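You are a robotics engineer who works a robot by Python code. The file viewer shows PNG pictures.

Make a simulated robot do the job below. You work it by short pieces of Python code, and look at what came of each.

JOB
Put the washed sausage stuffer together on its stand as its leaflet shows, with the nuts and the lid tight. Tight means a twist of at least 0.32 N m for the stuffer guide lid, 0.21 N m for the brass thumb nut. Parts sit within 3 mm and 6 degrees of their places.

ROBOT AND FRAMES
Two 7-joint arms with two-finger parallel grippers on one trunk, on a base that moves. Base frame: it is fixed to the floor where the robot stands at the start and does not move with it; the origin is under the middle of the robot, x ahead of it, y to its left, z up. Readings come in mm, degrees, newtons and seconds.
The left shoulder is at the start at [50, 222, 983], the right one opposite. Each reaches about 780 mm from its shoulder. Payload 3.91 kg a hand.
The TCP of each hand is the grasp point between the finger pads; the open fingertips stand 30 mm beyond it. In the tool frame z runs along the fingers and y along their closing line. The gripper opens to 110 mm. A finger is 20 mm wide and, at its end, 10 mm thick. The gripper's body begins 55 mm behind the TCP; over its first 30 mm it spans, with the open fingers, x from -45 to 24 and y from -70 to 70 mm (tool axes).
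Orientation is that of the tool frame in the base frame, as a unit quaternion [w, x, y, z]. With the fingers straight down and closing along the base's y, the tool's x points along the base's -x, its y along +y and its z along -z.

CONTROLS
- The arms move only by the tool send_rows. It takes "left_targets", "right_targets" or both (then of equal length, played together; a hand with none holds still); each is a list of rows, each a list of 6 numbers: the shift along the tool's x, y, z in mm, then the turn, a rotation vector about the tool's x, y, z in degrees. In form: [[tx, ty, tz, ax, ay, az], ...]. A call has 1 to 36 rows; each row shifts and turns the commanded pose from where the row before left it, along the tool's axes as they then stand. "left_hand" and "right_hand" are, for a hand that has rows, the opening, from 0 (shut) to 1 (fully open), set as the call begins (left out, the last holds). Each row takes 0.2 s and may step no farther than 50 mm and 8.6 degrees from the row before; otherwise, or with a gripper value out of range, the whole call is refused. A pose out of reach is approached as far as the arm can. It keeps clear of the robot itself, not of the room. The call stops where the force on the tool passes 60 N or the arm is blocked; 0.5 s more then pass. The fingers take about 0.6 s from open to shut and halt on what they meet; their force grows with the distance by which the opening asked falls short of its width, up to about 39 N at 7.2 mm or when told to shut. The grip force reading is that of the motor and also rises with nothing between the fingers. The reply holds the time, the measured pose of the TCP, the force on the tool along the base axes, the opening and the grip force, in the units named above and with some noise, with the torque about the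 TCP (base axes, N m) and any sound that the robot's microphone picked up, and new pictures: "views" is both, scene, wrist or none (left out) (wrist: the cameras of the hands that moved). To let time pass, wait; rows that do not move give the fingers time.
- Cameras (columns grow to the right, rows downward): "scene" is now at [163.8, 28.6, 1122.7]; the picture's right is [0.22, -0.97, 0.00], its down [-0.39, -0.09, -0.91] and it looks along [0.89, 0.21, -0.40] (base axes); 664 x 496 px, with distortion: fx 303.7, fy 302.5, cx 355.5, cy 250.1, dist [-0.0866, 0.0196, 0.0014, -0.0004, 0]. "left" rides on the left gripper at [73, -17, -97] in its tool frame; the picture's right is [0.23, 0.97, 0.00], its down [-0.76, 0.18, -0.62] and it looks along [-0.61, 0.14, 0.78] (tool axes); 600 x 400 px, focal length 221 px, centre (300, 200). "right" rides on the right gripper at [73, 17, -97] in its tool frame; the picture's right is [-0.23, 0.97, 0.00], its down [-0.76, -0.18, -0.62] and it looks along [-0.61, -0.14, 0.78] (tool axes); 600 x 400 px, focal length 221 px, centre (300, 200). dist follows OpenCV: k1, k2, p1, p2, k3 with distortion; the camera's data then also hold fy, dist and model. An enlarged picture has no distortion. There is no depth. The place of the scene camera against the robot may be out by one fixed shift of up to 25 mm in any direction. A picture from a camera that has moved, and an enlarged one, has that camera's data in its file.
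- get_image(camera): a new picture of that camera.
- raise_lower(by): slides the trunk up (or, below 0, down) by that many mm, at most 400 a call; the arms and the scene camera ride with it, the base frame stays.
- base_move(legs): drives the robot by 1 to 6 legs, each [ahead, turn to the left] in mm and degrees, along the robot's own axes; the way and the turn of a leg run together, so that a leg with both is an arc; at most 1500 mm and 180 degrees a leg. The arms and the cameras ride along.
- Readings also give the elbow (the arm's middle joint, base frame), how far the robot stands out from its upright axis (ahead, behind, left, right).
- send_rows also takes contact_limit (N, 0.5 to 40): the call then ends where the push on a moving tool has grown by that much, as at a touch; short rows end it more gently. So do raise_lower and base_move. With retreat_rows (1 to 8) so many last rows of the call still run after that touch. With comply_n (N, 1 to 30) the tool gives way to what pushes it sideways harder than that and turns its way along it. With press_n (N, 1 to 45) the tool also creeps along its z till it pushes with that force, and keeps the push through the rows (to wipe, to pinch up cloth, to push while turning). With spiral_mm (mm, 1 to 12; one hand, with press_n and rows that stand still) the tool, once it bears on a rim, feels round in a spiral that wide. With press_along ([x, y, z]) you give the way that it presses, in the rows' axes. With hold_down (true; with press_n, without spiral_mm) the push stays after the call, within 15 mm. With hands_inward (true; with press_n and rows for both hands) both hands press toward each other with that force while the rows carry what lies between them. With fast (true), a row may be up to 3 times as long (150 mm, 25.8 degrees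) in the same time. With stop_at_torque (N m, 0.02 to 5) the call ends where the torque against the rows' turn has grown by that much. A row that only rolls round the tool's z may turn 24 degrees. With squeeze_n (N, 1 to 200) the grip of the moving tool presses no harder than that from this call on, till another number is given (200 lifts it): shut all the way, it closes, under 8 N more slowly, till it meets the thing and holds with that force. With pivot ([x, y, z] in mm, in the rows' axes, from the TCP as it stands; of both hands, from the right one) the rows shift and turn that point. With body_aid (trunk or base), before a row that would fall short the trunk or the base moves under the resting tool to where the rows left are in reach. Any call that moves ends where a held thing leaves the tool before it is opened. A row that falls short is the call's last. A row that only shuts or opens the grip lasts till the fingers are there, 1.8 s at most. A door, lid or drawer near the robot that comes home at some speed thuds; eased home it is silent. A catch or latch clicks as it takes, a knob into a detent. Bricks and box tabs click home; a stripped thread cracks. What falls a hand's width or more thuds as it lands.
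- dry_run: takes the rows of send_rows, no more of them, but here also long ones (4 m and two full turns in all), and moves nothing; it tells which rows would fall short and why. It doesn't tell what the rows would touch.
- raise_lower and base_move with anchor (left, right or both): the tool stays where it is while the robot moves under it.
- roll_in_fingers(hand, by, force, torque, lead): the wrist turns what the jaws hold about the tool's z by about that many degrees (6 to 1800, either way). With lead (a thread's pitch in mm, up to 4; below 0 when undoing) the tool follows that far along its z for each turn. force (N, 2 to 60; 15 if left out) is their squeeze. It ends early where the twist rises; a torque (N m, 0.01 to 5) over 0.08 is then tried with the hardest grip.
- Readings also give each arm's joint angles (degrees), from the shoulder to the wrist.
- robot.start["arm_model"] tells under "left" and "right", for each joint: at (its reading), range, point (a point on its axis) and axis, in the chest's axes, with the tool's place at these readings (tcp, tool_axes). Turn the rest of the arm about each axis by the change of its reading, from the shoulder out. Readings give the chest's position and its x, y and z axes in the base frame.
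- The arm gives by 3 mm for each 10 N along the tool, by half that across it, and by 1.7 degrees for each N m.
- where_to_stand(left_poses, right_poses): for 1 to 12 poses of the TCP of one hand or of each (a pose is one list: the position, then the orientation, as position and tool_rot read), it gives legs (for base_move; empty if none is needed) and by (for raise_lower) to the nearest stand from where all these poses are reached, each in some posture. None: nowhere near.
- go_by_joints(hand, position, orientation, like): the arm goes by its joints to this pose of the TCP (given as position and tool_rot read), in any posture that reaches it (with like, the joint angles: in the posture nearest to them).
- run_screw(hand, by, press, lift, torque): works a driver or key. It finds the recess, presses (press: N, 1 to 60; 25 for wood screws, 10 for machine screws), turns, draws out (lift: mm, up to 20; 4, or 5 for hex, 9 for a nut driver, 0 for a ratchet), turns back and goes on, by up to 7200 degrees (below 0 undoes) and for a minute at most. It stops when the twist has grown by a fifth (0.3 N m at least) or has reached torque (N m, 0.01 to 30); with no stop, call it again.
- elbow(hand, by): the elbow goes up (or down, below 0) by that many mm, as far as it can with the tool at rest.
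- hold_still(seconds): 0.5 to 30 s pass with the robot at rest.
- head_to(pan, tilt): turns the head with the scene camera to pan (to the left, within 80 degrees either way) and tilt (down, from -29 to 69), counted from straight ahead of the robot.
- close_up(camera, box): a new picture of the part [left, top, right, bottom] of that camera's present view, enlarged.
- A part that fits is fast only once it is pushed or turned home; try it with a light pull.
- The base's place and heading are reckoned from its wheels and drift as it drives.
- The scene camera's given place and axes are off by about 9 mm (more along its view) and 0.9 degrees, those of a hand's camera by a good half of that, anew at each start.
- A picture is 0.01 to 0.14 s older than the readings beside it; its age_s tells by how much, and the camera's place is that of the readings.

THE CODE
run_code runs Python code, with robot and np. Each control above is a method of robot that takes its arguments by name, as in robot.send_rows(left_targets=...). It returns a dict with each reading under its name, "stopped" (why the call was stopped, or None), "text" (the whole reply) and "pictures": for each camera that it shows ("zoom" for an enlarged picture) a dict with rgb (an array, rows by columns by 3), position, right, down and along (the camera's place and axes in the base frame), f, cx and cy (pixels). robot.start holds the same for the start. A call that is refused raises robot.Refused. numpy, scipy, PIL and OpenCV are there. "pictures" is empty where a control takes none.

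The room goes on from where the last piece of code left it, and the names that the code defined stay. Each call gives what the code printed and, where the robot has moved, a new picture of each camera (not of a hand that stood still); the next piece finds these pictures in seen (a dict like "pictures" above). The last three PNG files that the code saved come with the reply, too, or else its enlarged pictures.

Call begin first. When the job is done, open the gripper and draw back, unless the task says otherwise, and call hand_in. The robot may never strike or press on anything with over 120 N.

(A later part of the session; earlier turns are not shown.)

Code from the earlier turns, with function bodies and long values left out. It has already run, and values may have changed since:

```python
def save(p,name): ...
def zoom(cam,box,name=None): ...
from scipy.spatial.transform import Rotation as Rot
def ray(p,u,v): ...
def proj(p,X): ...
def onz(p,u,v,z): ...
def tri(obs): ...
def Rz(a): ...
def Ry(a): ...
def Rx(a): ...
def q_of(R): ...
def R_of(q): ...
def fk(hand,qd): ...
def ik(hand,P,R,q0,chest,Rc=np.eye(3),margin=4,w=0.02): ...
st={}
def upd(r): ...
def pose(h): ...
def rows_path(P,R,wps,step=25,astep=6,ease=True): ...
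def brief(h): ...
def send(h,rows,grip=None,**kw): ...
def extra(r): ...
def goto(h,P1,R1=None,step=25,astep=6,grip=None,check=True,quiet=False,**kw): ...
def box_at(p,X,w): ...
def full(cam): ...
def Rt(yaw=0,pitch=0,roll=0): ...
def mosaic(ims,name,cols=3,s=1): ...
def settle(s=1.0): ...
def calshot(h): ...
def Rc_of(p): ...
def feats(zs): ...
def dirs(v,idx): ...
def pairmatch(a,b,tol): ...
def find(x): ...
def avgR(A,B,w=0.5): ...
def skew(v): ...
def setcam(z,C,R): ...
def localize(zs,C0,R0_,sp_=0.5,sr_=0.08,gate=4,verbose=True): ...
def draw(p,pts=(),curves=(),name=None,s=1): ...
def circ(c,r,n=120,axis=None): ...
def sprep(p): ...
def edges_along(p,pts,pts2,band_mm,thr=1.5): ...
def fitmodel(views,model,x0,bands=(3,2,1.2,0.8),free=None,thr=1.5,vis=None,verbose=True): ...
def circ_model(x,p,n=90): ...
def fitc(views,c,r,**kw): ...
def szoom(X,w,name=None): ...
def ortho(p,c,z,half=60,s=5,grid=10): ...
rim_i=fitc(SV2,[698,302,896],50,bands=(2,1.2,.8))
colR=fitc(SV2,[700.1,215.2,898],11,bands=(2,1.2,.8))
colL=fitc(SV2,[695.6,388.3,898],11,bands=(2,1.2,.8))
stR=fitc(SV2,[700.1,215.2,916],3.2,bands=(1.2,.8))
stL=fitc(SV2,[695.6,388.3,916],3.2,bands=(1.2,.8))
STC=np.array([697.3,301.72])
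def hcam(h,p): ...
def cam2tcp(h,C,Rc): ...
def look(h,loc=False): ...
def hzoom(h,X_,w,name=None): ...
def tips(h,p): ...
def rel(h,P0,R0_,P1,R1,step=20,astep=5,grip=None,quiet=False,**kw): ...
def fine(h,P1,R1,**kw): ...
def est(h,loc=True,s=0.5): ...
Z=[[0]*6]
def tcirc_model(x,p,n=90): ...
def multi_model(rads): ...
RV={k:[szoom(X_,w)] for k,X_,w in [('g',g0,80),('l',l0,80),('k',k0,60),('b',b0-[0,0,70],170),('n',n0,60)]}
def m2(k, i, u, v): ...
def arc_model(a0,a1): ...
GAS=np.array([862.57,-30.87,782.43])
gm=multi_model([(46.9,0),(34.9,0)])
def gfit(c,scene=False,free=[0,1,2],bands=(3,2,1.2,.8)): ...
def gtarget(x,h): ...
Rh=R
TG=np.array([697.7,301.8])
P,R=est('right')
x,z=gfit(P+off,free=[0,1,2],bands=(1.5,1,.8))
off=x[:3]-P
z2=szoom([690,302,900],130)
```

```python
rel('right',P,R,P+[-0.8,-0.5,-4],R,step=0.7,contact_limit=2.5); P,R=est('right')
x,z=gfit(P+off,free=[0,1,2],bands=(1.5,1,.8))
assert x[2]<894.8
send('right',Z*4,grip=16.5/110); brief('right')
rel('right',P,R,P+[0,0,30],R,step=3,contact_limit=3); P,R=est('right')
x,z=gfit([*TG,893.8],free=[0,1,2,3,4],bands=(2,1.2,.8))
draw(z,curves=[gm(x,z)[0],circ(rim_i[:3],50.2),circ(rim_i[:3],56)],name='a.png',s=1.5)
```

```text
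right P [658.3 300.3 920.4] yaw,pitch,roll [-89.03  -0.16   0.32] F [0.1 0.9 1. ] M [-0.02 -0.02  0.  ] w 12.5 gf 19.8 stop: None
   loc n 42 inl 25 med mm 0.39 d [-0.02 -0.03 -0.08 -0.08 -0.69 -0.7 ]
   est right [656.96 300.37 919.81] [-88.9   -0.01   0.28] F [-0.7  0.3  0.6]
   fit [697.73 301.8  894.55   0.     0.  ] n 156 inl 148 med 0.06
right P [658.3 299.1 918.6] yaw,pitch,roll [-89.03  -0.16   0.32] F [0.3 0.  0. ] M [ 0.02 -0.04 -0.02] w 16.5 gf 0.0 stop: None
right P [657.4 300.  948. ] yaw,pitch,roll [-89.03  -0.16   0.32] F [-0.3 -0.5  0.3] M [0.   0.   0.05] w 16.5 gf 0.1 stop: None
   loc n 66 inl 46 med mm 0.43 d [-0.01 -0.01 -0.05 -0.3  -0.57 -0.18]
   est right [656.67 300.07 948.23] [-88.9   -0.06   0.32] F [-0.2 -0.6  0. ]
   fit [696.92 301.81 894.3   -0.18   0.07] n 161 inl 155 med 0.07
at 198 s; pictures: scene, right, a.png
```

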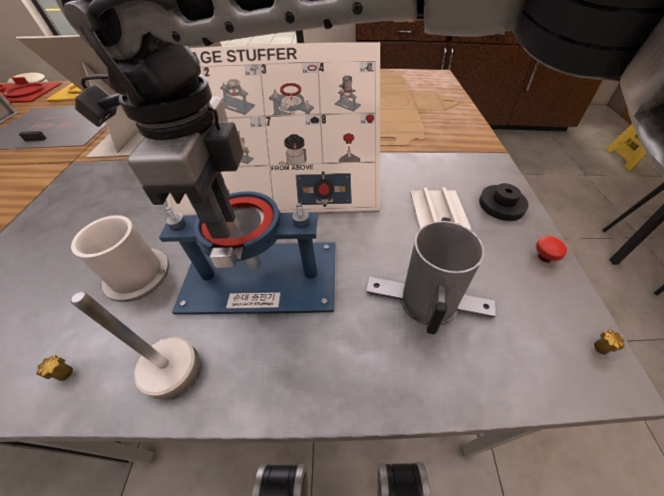

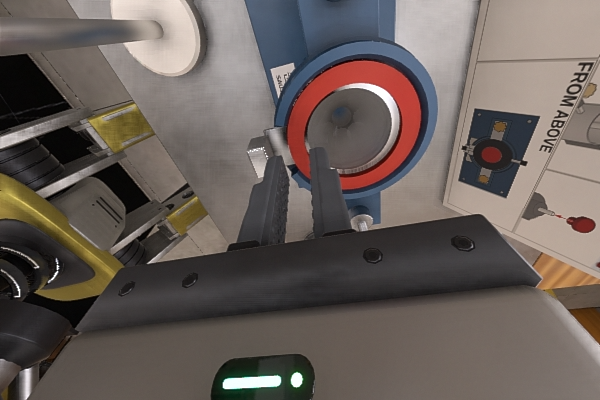

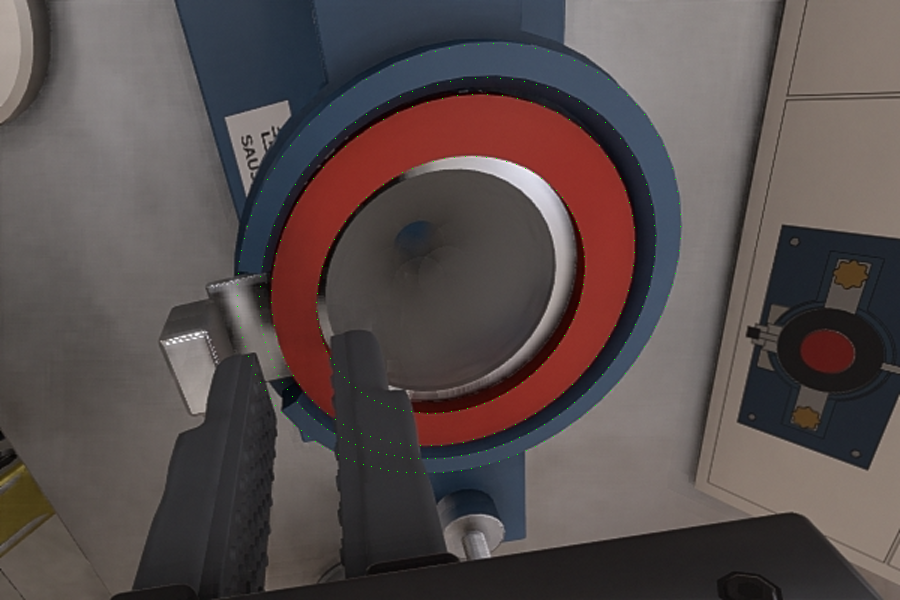

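```python
goto('right',[650,290,1010],Rh)
goto('right',[660,120,1020],Rt(-40),grip=1); est('right')
BV=[RV['b'][0],RV['b'][1],RV['b'][3]]
BV.append(hzoom('right',[652,25,830],300))
goto('right',[690,30,1020],Rt(-14,10)); est('right'); BV.append(hzoom('right',[652,25,830],330))
goto('right',[640,25,1000],Rt(-14,0)); est('right'); BV.append(hzoom('right',[652,25,830],300))
bo=fitc(BV,[652.6,24.8,884],43,bands=(4,2,1.2,.8))
bi=fitc(BV,bo[:3],bo[3]-2.5,bands=(1.2,.8));bo2=fitc(BV,bo[:3],bo[3]+2.5,bands=(1.2,.8))
hR=fitc(BV,[631.9,-58.8,770],5,bands=(2,1.2,.8)); hL=fitc(BV,[673.3,108.4,770],5,bands=(2,1.2,.8))
mosaic([draw(p,curves=[circ(x[:3],x[3],60) for x in(bo,bi,bo2,hR,hL)]) for p in BV],'a.png',2)
```

```text
>> right joints allow a turn about the tool's z of: [200.0, -160.0]
right P [ 649.3  290.9 1010.7] yaw,pitch,roll [-88.38   0.16   0.49] F [ 0.7 -0.1 -0.4] M [ 0.02  0.   -0.01] w 16.5 gf 0.1 stop: None
   >> right joints allow a turn about the tool's z of: [270.0, -110.0]
right P [ 660.1  119.8 1020.7] yaw,pitch,roll [-40.35  -0.07   0.15] F [-0.1 -0.9 -0.3] M [-0.03  0.01 -0.01] w 109.9 gf 0.1 stop: None
   loc n 86 inl 67 med mm 0.40 d [-0.06 -0.11 -0.01 -0.   -0.63 -0.23]
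   est right [ 659.66  119.73 1020.36] [-40.41  -0.25   0.12] F [ 0.7  0.8 -0.5]
   >> right joints allow a turn about the tool's z of: [300.0, -70.0]
right P [ 689.    31.2 1020. ] yaw,pitch,roll [-13.63   9.91  -0.26] F [-0.4 -0.4  0.4] M [-0.01  0.01 -0.02] w 109.9 gf 0.0 stop: None
   loc n 29 inl 24 med mm 0.33 d [-0.07 -0.07  0.03  0.2  -0.46  0.05]
   est right [ 689.42   30.29 1020.11] [-13.8    9.71  -0.36] F [-0.1  0.5  0.7]
   >> right joints allow a turn about the tool's z of: [290.0, -80.0]
right P [ 640.9   24.2 1001.4] yaw,pitch,roll [-14.36   0.17   0.44] F [0.1 0.3 0.2] M [0.02 0.03 0.01] w 109.9 gf 0.2 stop: None
   loc n 52 inl 42 med mm 0.29 d [-0.   -0.14 -0.02  0.1  -0.45 -0.57]
   est right [ 640.29   23.4  1000.89] [-14.36   0.21   0.3 ] F [-0.3 -0.2 -0.7]
   fit [652.64  24.93 889.96  41.42] n 491 inl 346 med 0.15
   fit [652.8   24.95 887.76  39.05] n 181 inl 96 med 0.28
   fit [652.59  24.95 889.99  43.54] n 445 inl 328 med 0.16
   fit [632.36 -58.8  770.06   5.17] n 449 inl 358 med 0.16
   fit [673.3  108.47 769.23   5.18] n 444 inl 307 med 0.19
at 206 s; pictures: scene, right, a.png
```

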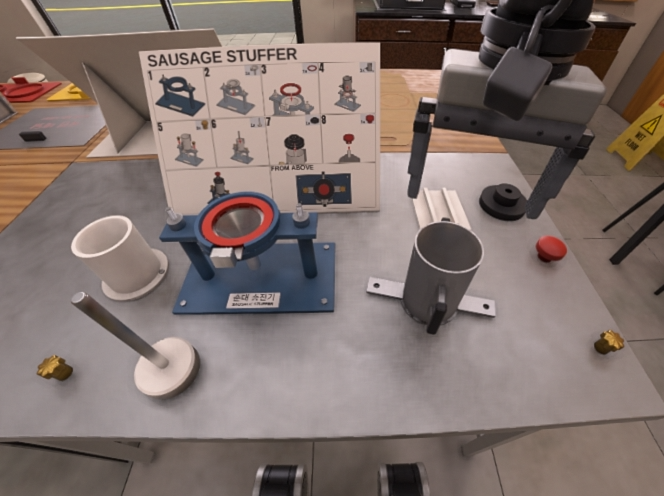

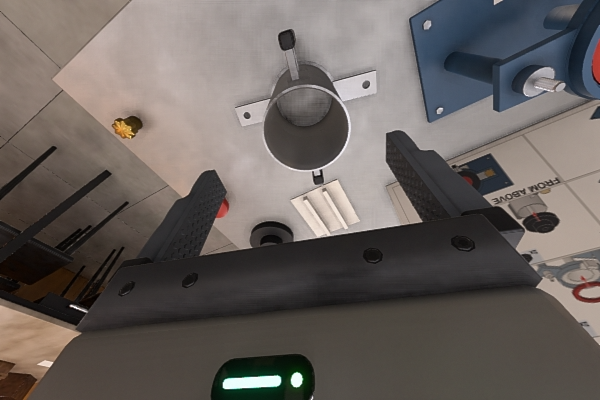

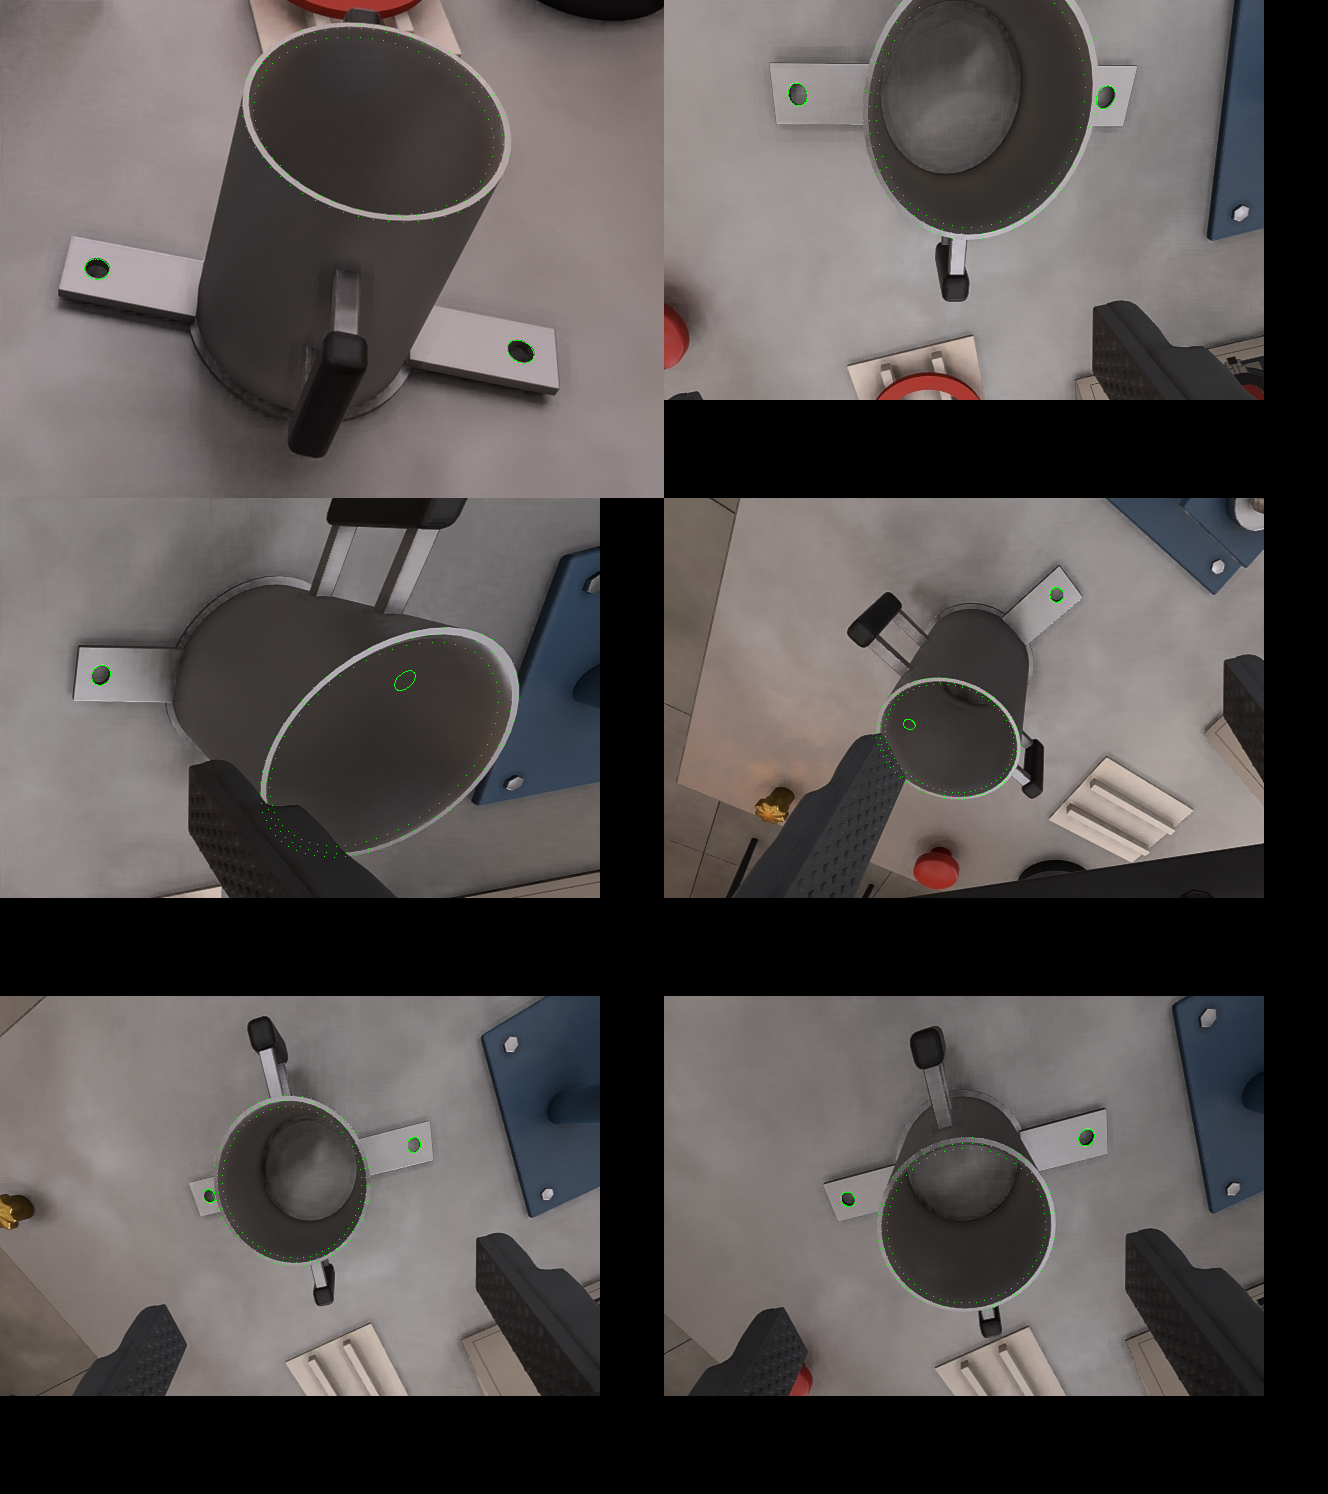

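```python
BC=np.array([652.7,24.9,890.0]); BY=-13.75
def bar_parts(x):
    Rr=Rz(x[3])@Rx(x[4])@Ry(x[5]); c=np.array(x[:3]); out=[]
    for o,r_,n in(([0,0,0],43.55,80),([0,0,0],41.35,80),([0,86.1,-120.3],5.15,40),([0,-86.1,-120.3],5.15,40)):
        a=np.linspace(0,2*np.pi,n,endpoint=False); f=lambda a:c+(np.array(o)+np.stack([r_*np.cos(a),r_*np.sin(a),0*a],1))@Rr.T
        out.append((f(a),f(a+.01)))
    return out
def bm(x,p):
    o=bar_parts(x); return np.vstack([a for a,b in o]),np.vstack([b for a,b in o])
Rg=Rt(BY)
fine('right',BC+[0,0,45],Rg,step=15); P,R=est('right')
z=hzoom('right',BC-[0,0,40],330); x=fitmodel([z],bm,[*BC,BY,0,0],free=[0,1,2,3],bands=(1.2,1,.8))
fine('right',x[:3]+[0,0,-8],Rg,step=6,contact_limit=5); P,R=est('right')
z=hzoom('right',BC-[0,0,40],380); x=fitmodel([z],bm,[*BC,BY,0,0],free=[0,1,2,3],bands=(1.2,1,.8)); print(x[:3]-P)
draw(z,curves=[bm(x,z)[0]],name='a.png',s=1.5)
```

```text
right P [653.   24.2 933.7] yaw,pitch,roll [-13.78   0.1   -0.13] F [-0.2 -0.4 -1.1] M [ 0.02  0.   -0.03] w 109.9 gf 0.0 stop: None
   loc n 40 inl 32 med mm 0.34 d [-0.06 -0.07  0.03  0.35 -0.29 -0.04]
   est right [653.52  23.62 934.45] [-13.81   0.14  -0.2 ] F [-0.2 -0.8  0.3]
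   fit [652.48  24.71 890.25 -13.66   0.     0.  ] n 236 inl 217 med 0.08
right P [651.6  25.7 884.3] yaw,pitch,roll [-13.44   0.21  -0.14] F [0.9 0.2 0.9] M [ 0.02  0.01 -0.01] w 109.9 gf 0.0 stop: None
   loc n 15 inl 14 med mm 0.27 d [ 0.01 -0.1  -0.01  0.01 -0.48 -0.36]
   est right [651.44  25.65 883.87] [-13.4    0.18  -0.19] F [0.3 0.  0.5]
   fit [651.99  24.89 890.57 -13.78   0.     0.  ] n 191 inl 175 med 0.10
[ 0.55 -0.77  6.7 ]
at 212 s; pictures: scene, right, a.png
```

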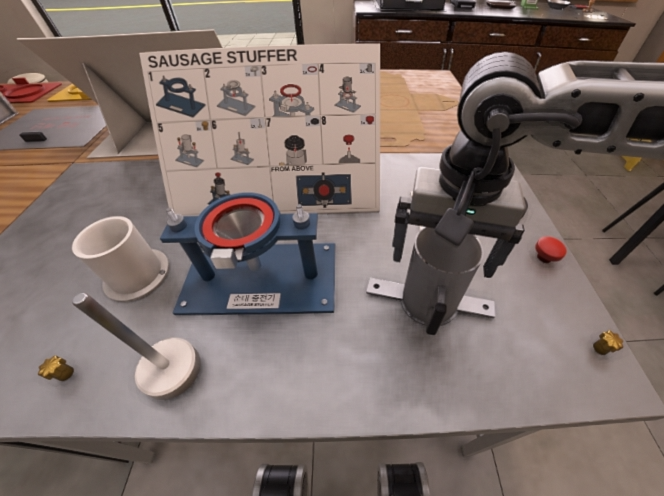

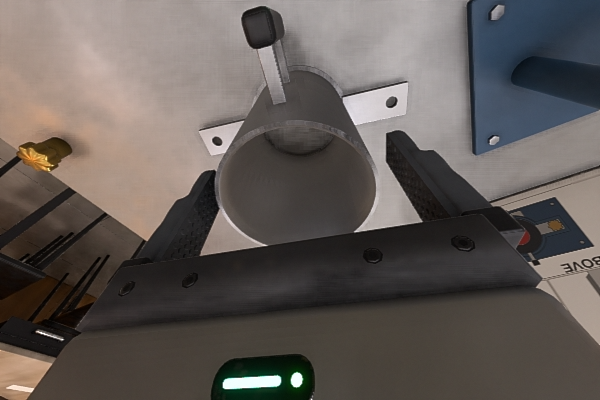

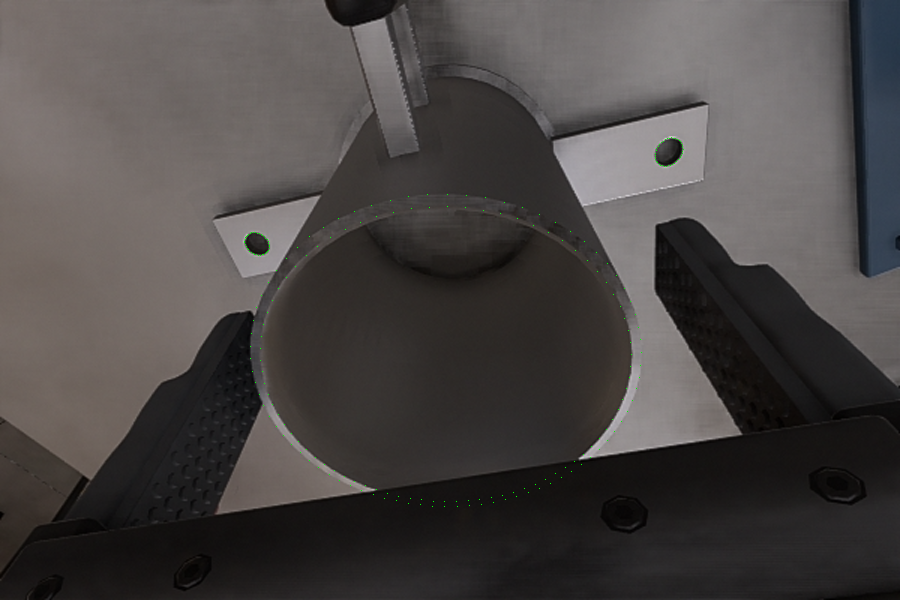

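```python
rel('right',P,R,P+[0.6,-0.7,-1],R,step=1)
send('right',Z*4,grip=0,squeeze_n=10); brief('right')
send('right',Z*3,grip=0,squeeze_n=200); brief('right')
rel('right',P,R,P+[0,0,25],R,step=5); P,R=est('right',s=1)
z=hzoom('right',BC-[0,0,15],380); z2=szoom(BC-[0,0,45],180)
x=fitmodel([z],bm,[*(P+[0,0,7.7]),BY,0,0],bands=(2,1.2,1,.8)); print(x[:3]-P)
x2=fitmodel([z,z2],bm,x,bands=(2,1.2,1,.8))
mosaic([draw(p,curves=[bm(x,p)[0]]) for p in(z,z2)],'a.png',2)
```

```text
right P [653.3  25.7 882.9] yaw,pitch,roll [-13.44   0.21  -0.14] F [-0.2  0.1  0.5] M [-0.04 -0.01 -0.01] w 109.9 gf 0.0 stop: None
right P [653.3  24.8 882. ] yaw,pitch,roll [-13.44   0.21  -0.14] F [-1.5  0.2  0.4] M [-0.01  0.03 -0.02] w 86.9 gf 11.9 stop: None
right P [653.3  24.8 882. ] yaw,pitch,roll [-13.44   0.21  -0.14] F [-0.2 -0.8  1.1] M [-0.02 -0.03  0.  ] w 87.0 gf 38.2 stop: None
right P [654.9  24.1 906.2] yaw,pitch,roll [-13.44   0.21  -0.14] F [-0.4 -0.2 -6.4] M [-0.03  0.   -0.01] w 87.0 gf 38.5 stop: None
   loc n 31 inl 27 med mm 0.29 d [-0.   -0.02  0.    0.04 -0.09 -0.07]
   est right [653.97  24.48 906.25] [-13.27   0.2   -0.16] F [ 0.   0.3 -6.5]
   fit [653.68  24.85 914.3  -13.68  -0.04   0.1 ] n 190 inl 171 med 0.12
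[-0.29  0.37  8.05]
   fit [653.46  24.89 912.6  -13.67   0.02  -0.  ] n 347 inl 250 med 0.12
at 218 s; pictures: scene, right, a.png
```

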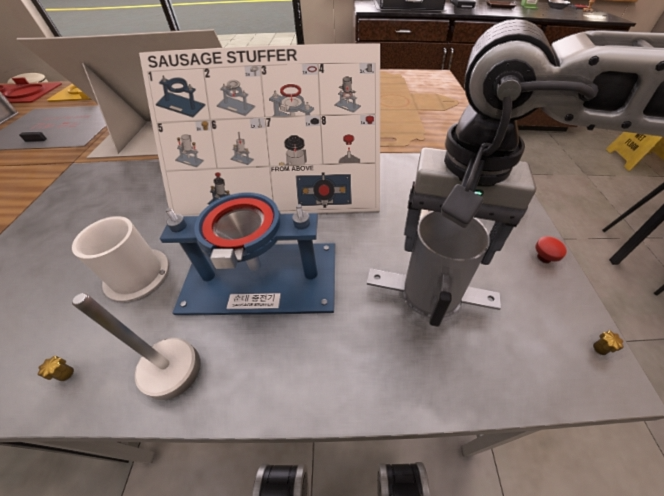

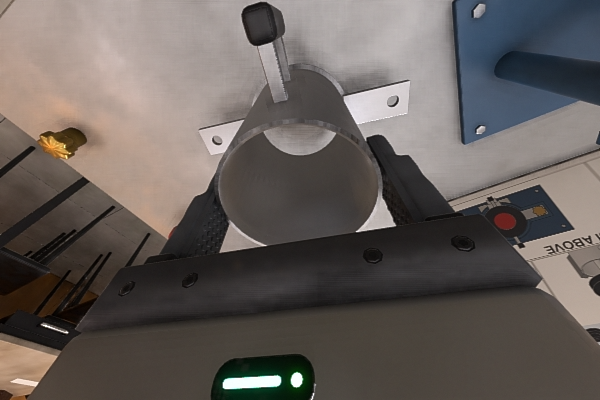

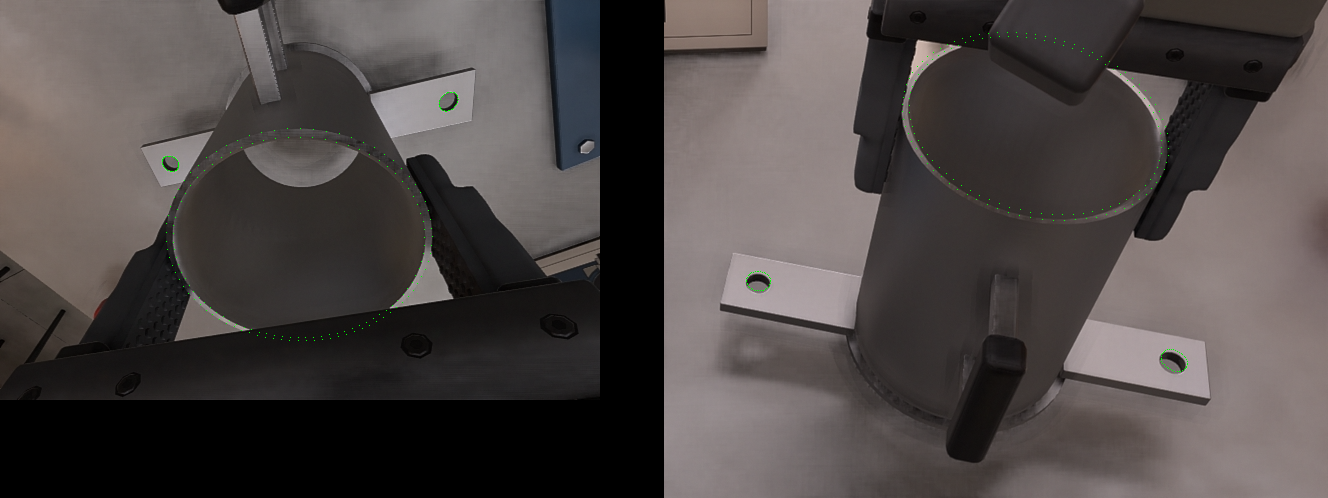

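```python
def Rb(x): return Rz(x[3])@Rx(x[4])@Ry(x[5])
offT=R.T@(x[:3]-P); RbT=R.T@Rb(x)
def tcp_for(c,Rw):
    Rh=Rw@RbT.T; return np.array(c)-Rh@offT,Rh
def obj_now(P,R):
    e=Rot.from_matrix(R@RbT).as_euler('ZXY',degrees=True); return np.r_[P+R@offT,e]
goto('right',[654,24,1075],R,step=20)
Pt,Rt_=tcp_for([*STC,1080],Rz(1.2))
goto('right',Pt,Rt_,step=20); P,R=est('right'); print(st['right_joint angles'])
fine('right',*tcp_for([*STC,1048],Rz(1.2)),step=8,contact_limit=5); P,R=est('right')
def bfit(P,R):
    x0=obj_now(P,R)
    z=hzoom('right',x0[:3]-[0,0,50],380); z2=szoom(x0[:3]-[0,0,110],190)
    x=fitmodel([z],bm,x0,bands=(1.5,1,.8))
    stud=[circ(stR[:3],3),circ(stL[:3],3),circ(colR[:3],10.9),circ(colL[:3],10.9)]
    mosaic([draw(p,curves=[bm(x,p)[0]]+stud,s=1.3) for p in(z,z2)],'a.png',2)
    o=bar_parts(x); print('holes',o[2][0].mean(0)-stL[:3],o[3][0].mean(0)-stR[:3])
    return x,z,z2
x,z,z2=bfit(P,R)
```

```text
>> right joints allow a turn about the tool's z of: [300.0, -70.0]
right P [ 652.9   23.  1075.8] yaw,pitch,roll [-13.21   0.1   -0.13] F [-0.4  0.2 -6.3] M [ 0.01 -0.04 -0.01] w 87.0 gf 38.0 stop: None
   >> right joints allow a turn about the tool's z of: [290.0, -50.0]
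right P [ 697.3  301.5 1070.8] yaw,pitch,roll [ 1.15 -0.11 -0.12] F [ 0.1  0.2 -5.6] M [0.02 0.02 0.03] w 87.0 gf 38.9 stop: None
   est right [ 697.15  302.31 1072.4 ] [ 1.17 -0.08 -0.15] F [-0.8 -0.6 -5.6]
[113.7, -17.6, -87.8, 44.7, -70.3, 102.3, -116.2]
right P [ 699.3  301.8 1040.1] yaw,pitch,roll [ 1.72 -0.11 -0.12] F [-0.2  0.1 -6.2] M [-0.02  0.    0.01] w 87.0 gf 38.3 stop: None
   loc n 11 inl 11 med mm 0.16 d [-0.05  0.05 -0.01  0.41  0.2  -0.02]
   est right [ 698.41  301.58 1039.48] [ 1.7  -0.05 -0.09] F [ 0.2  0.2 -5.6]
   fit [ 698.    301.85 1047.53    1.29    0.02   -0.17] n 191 inl 179 med 0.10
holes [ 0.9   0.14 10.17] [ 1.2   0.23 10.09]
at 228 s; pictures: scene, right, a.png
```

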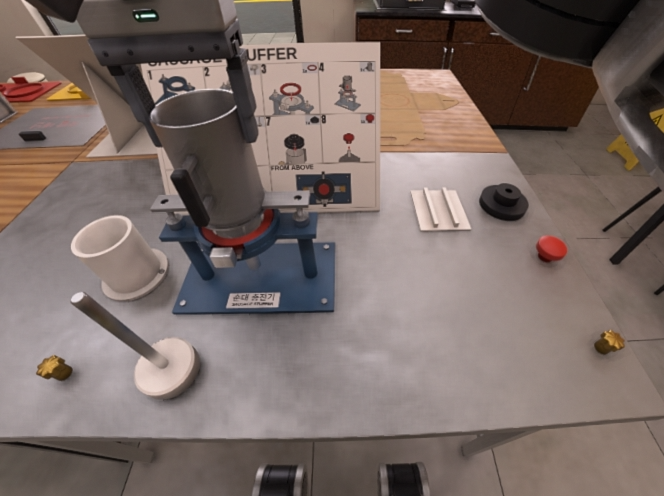

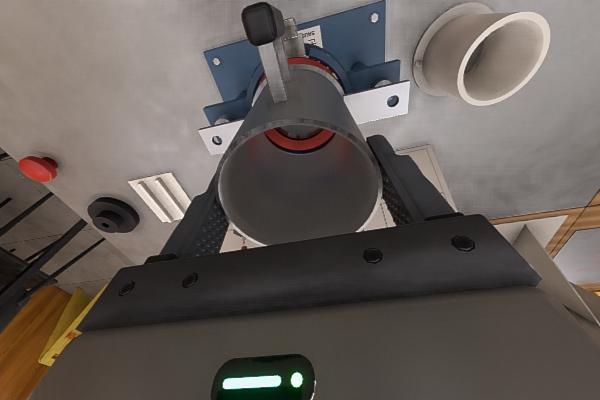

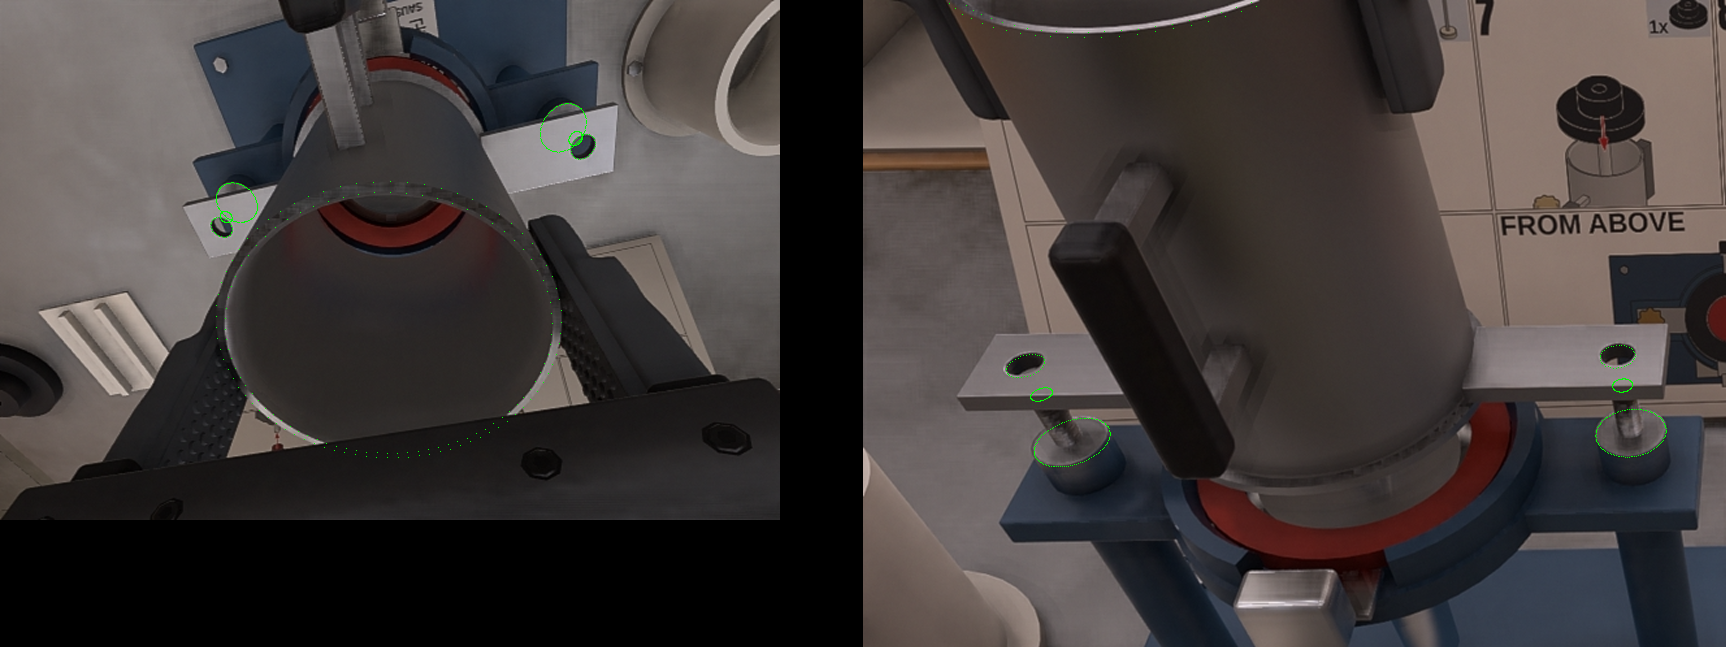

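```python
rel('right',P,R,P+[-1.05,-0.2,-3],R,step=1.5,contact_limit=4); P,R=est('right')
x,z,z2=bfit(P,R)
o=bar_parts(x); d=(o[2][0].mean(0)-stL[:3]+o[3][0].mean(0)-stR[:3])/2
if np.linalg.norm(d[:2])>0.5: rel('right',P,R,P-[d[0],d[1],0],R,step=1.5,contact_limit=4)
rel('right',P,R,P+[0,0,-11],R,step=1.5,contact_limit=4); P,R=est('right')
x,z,z2=bfit(P,R)
```

```text
right P [ 698.2  302.7 1036.3] yaw,pitch,roll [ 1.72  0.   -0.11] F [ 0.6  0.1 -6.4] M [ 0.03 -0.01  0.02] w 87.0 gf 38.3 stop: None
   loc n 11 inl 9 med mm 0.19 d [-0.04 -0.05 -0.    0.29 -0.34 -0.13]
   est right [ 697.73  302.48 1036.33] [ 1.65  0.01 -0.14] F [ 0.1 -0.3 -5.2]
   fit [ 697.31  302.74 1044.37    1.25   -0.02   -0.11] n 188 inl 169 med 0.10
holes [0.16 0.94 6.95] [0.33 1.04 7.  ]
right P [ 698.1  301.8 1036.2] yaw,pitch,roll [ 1.72  0.   -0.11] F [-0.3  0.9 -6.1] M [0.01 0.   0.  ] w 87.0 gf 38.5 stop: None
right P [ 696.3  300.7 1026.3] yaw,pitch,roll [ 1.72  0.   -0.11] F [ 1.   0.1 -6.4] M [-0.01 -0.01 -0.02] w 87.0 gf 38.1 stop: None
   loc n 12 inl 10 med mm 0.25 d [-0.06  0.    0.01  0.45  0.01 -0.07]
   est right [ 696.86  300.47 1026.15] [ 1.74  0.02 -0.07] F [ 0.1 -0.1 -6.5]
   fit [ 696.39  300.72 1034.27    1.3     0.08   -0.16] n 193 inl 162 med 0.11
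holes [-0.75 -0.88 -3.01] [-0.41 -0.78 -3.25]
at 233 s; pictures: scene, right, a.png
```

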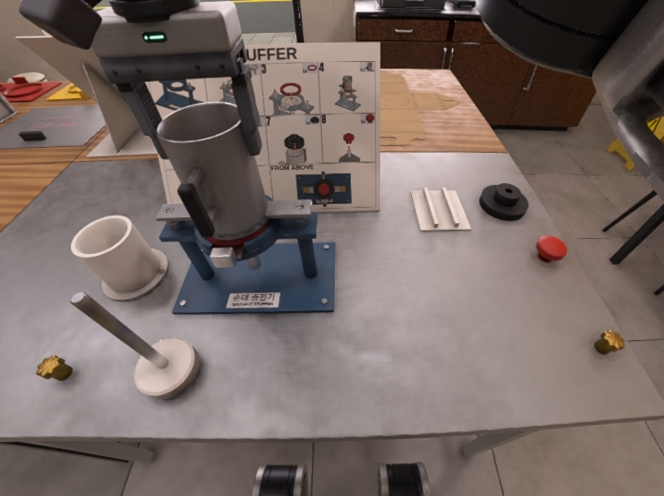

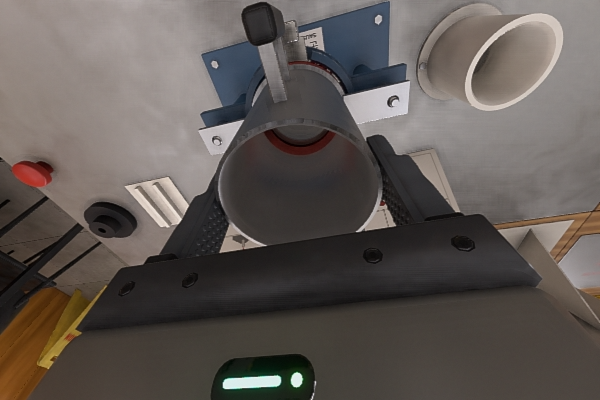

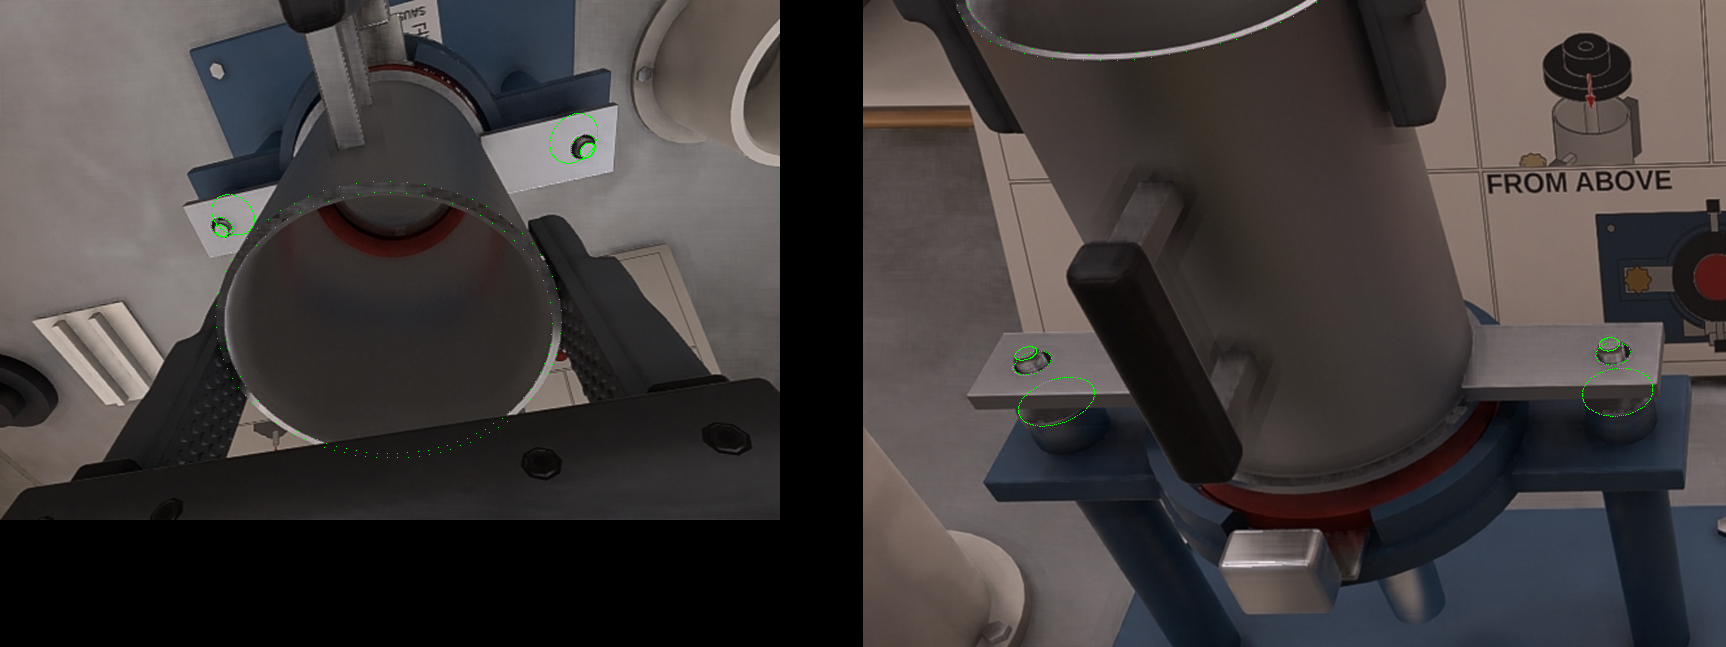

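```python
rel('right',P,R,P+[0.5,0.7,-4],R,step=1.5,contact_limit=4); P,R=est('right')
x,z,z2=bfit(P,R)
rel('right',P,R,P+[0,0,-11],R,step=1,contact_limit=8); P,R=est('right')
x,z,z2=bfit(P,R)
```

```text
right P [ 696.9  301.6 1020.8] yaw,pitch,roll [ 1.72  0.   -0.11] F [ 0.1  0.  -5.9] M [-0.02  0.02  0.02] w 87.0 gf 38.0 stop: None
   loc n 15 inl 11 med mm 0.31 d [-0.    0.01  0.06  0.18  0.16 -0.13]
   est right [ 696.74  302.38 1021.29] [ 1.69 -0.05 -0.12] F [ 0.1 -0.3 -6.2]
   fit [ 696.3   302.63 1029.4     1.25    0.01   -0.22] n 179 inl 160 med 0.09
holes [-0.63  0.89 -7.99] [-0.45  0.99 -8.02]
   >> stopped in row 12 (right hand): the force on the tool changed by as much as was asked; the commanded pose now lies on the row's line, as far along as the tool got
right P [ 697.4  301.7 1015.2] yaw,pitch,roll [ 1.72  0.   -0.11] F [ 0.9 -1.5 -5.2] M [ 0.02 -0.03 -0.01] w 87.0 gf 38.7 stop: stopped in row 12 (right hand): the force on the tool changed by as much as was asked; the commanded pose now lies on the row's line, as far along as the tool got
   loc n 14 inl 10 med mm 0.37 d [ 0.03 -0.04  0.05 -0.07 -0.1  -0.14]
   est right [ 697.57  301.79 1015.86] [ 1.66  0.04 -0.1 ] F [-0.2  0.3 -6.3]
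   fit [ 697.16  302.03 1023.99    1.26   -0.01   -0.13] n 177 inl 153 med 0.12
holes [  0.03   0.27 -13.42] [  0.22   0.36 -13.41]
at 238 s; pictures: scene, right, a.png
```

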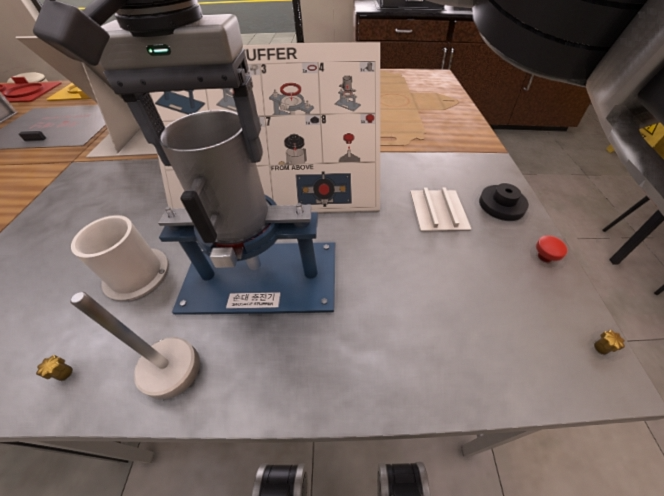

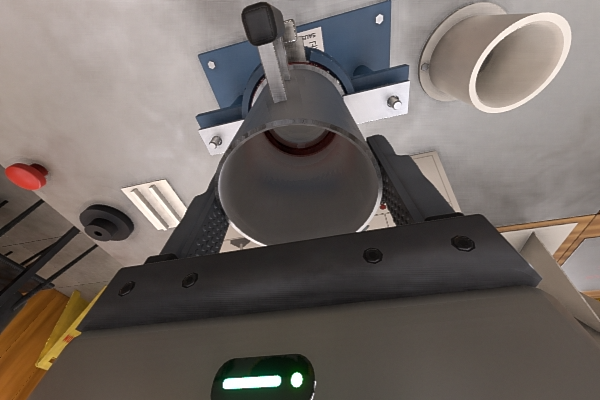

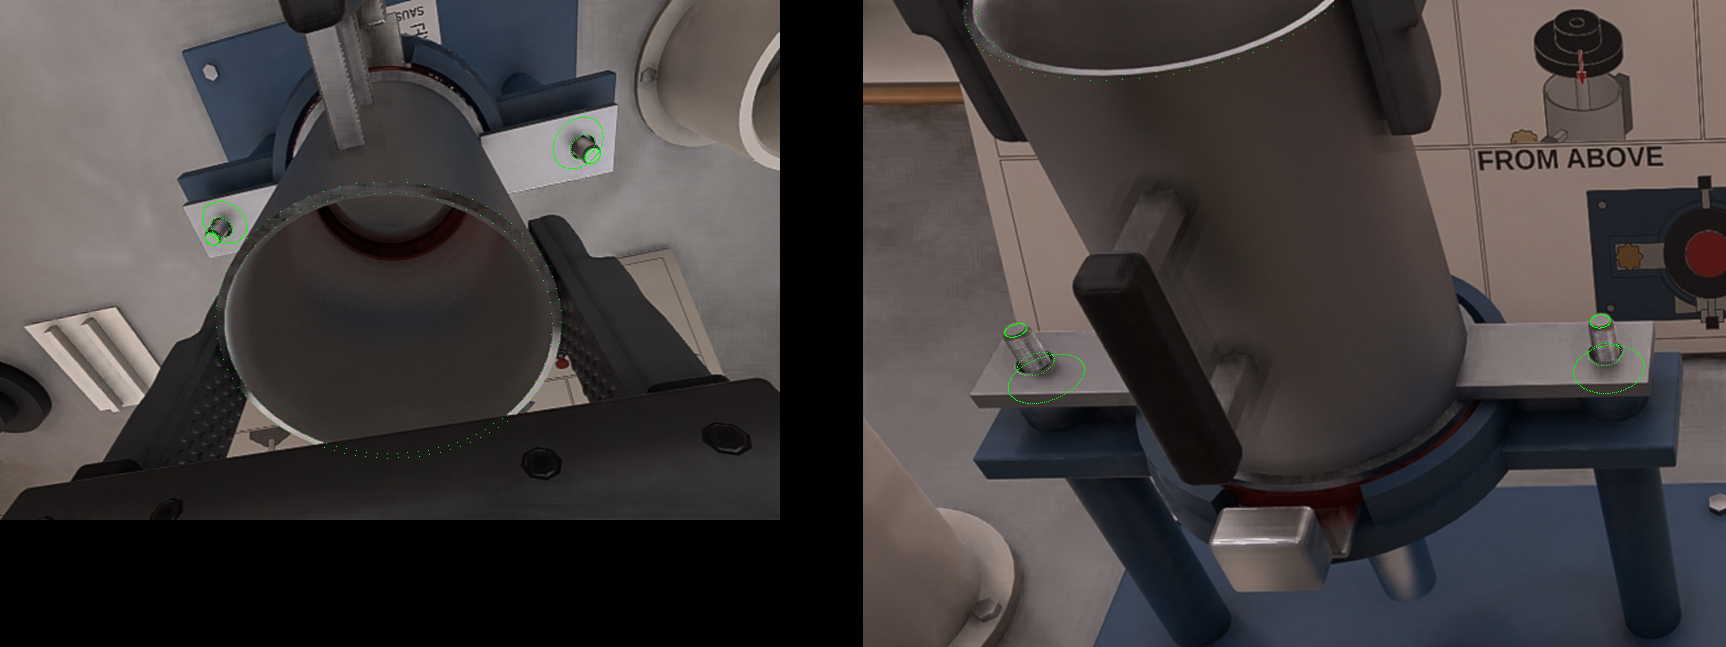

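```python
rel('right',P,R,P+[0,0,-1.0],R,step=0.5); settle(0.5); brief('right')
send('right',Z*4,grip=1); brief('right')
rel('right',P,R,P+[0,0,60],R,step=10,contact_limit=5); P,R=est('right')
z=hzoom('right',[*STC,980],330); xb=fitmodel([z],bm,[*STC,1023.8,1.2,0,0],bands=(1.5,1,.8))
goto('right',[660,100,1100],Rt(-30))
goto('right',[680,20,960],Rt(-90),grip=40/110); P,R=est('right')
z=szoom(P+[0,0,70],260)
grid=[P+R@np.array([x_,y_,z_]) for x_ in(-45,24) for y_ in(-70,70) for z_ in(-55,-85)]
draw(z,pts=grid+[P+R@np.array([73,17,-97])],name='a.png',s=1.5)
```

```text
right P [ 697.1  301.7 1015.3] yaw,pitch,roll [ 1.72 -0.23 -0.12] F [ 0.2  0.4 -4.2] M [ 0.04 -0.04  0.  ] w 87.0 gf 38.3 stop: None
right P [ 697.1  301.7 1015.3] yaw,pitch,roll [ 1.72 -0.23 -0.12] F [ 1.3 -0.5 -2.7] M [-0.01 -0.07  0.  ] w 87.0 gf 38.8 stop: None
right P [ 698.5  302.  1016.8] yaw,pitch,roll [ 1.72  0.35 -0.11] F [-0.3  0.3 -0.5] M [ 0.01  0.01 -0.01] w 109.8 gf 0.1 stop: None
right P [ 696.8  301.6 1076.1] yaw,pitch,roll [ 1.72  0.35 -0.11] F [-1.   0.2 -0.1] M [ 0.   -0.01  0.  ] w 109.8 gf 0.1 stop: None
   loc n 123 inl 108 med mm 0.21 d [ 0.03  0.04  0.03  0.15  0.24 -0.44]
   est right [ 696.85  301.77 1075.91] [ 1.7   0.33 -0.08] F [0.2 0.5 0.9]
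   fit [ 697.24  302.15 1024.3     1.27    0.03   -0.06] n 222 inl 200 med 0.08
   >> right joints allow a turn about the tool's z of: [280.0, -90.0]
right P [ 661.1   99.9 1098.3] yaw,pitch,roll [-29.55  -0.02   0.36] F [ 0.4  0.  -0.4] M [0.01 0.   0.01] w 109.8 gf 0.0 stop: None
   >> right joints allow a turn about the tool's z of: [210.0, -140.0]
right P [679.3  18.8 960.4] yaw,pitch,roll [-90.16   0.08  -0.24] F [ 0.   0.4 -0.2] M [ 0.   -0.01  0.  ] w 39.7 gf 0.0 stop: None
   est right [678.69  19.5  960.18] [-90.1    0.06  -0.24] F [-1.2  0.6  0.4]
at 250 s; pictures: scene, right, a.png
```

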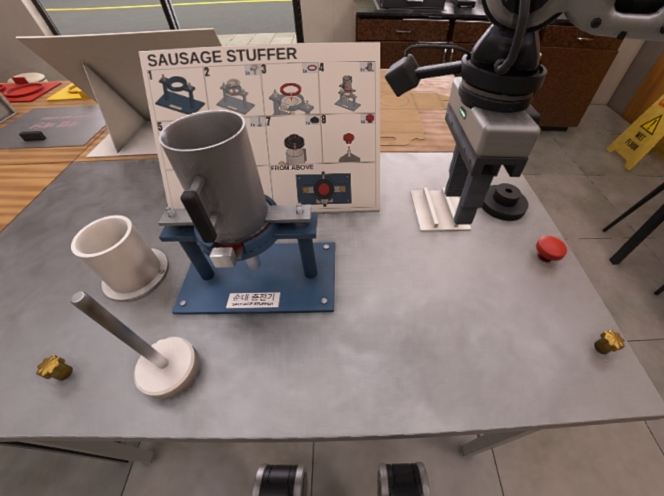

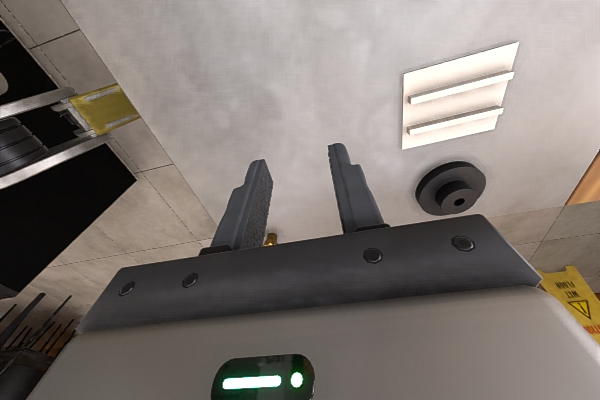

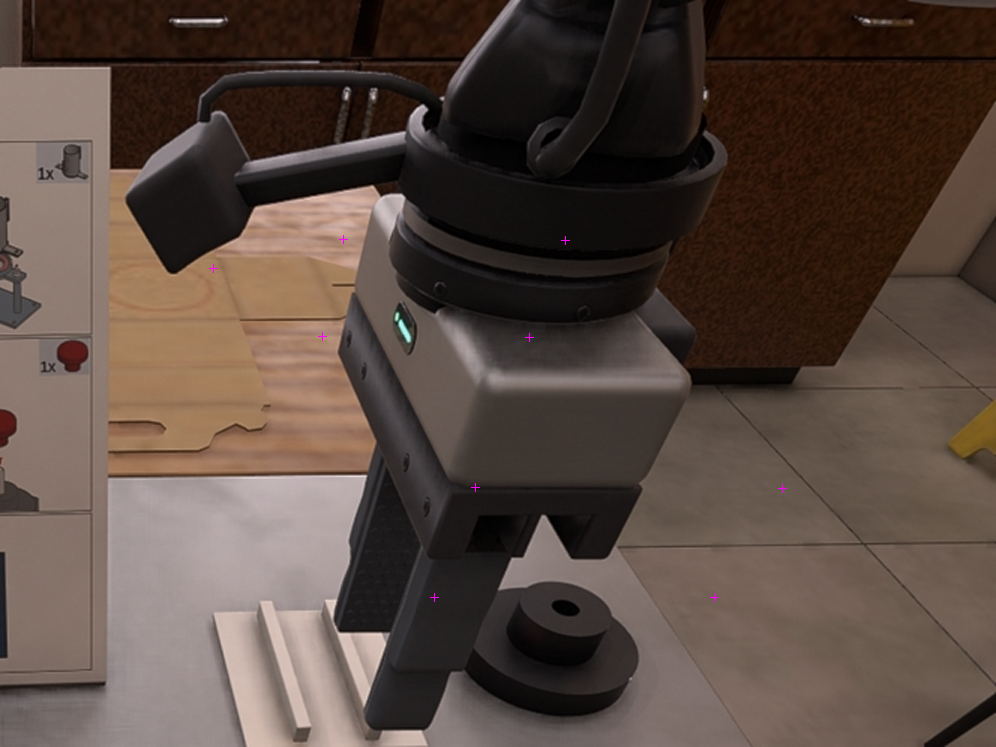

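```python
NR=np.array([562.9,-220.3,792.4])
NV=[szoom(NR-[0,0,14],50)]
goto('right',[600,-200,930],Rt(-90)); est('right',False); NV.append(hzoom('right',NR-[0,0,10],100))
goto('right',[563,-260,900],Rt(-90)); est('right',False); NV.append(hzoom('right',NR-[0,0,10],100))
goto('right',[563,-220,865],Rt(-90)); est('right',False); NV.append(hzoom('right',NR-[0,0,10],120))
mosaic([draw(p,pts=[NR]) for p in NV],'a.png',2)
mosaic([ortho(p,NR,790,25,10,5) for p in NV],'b.png',2)
```

```text
>> right joints allow a turn about the tool's z of: [220.0, -110.0]
right P [ 600.  -197.6  929.5] yaw,pitch,roll [-90.16   0.08  -0.24] F [-0.2 -0.1 -0.2] M [-0.01  0.   -0.05] w 39.7 gf 0.1 stop: None
   est right [ 598.94 -198.1   930.26] [-90.05  -0.03   0.41] F [ 0.4  0.4 -0.5]
   >> right joints allow a turn about the tool's z of: [240.0, -100.0]
right P [ 562.2 -261.2  900.2] yaw,pitch,roll [-90.16   0.08  -0.08] F [-0.8  0.  -0.3] M [ 0.    0.01 -0.04] w 39.7 gf 0.0 stop: None
   est right [ 561.08 -261.17  900.62] [-90.12   0.15  -0.11] F [-0.7  0.6  0.1]
   >> right joints allow a turn about the tool's z of: [230.0, -110.0]
right P [ 562.3 -219.4  866. ] yaw,pitch,roll [-90.16   0.     0.  ] F [-0.3  0.3 -1. ] M [-0.03  0.01  0.03] w 39.7 gf 0.0 stop: None
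   est right [ 561.18 -219.47  866.12] [-90.13   0.12  -0.13] F [ 0.   0.5 -0.1]
at 257 s; pictures: scene, right, a.png, b.png
```

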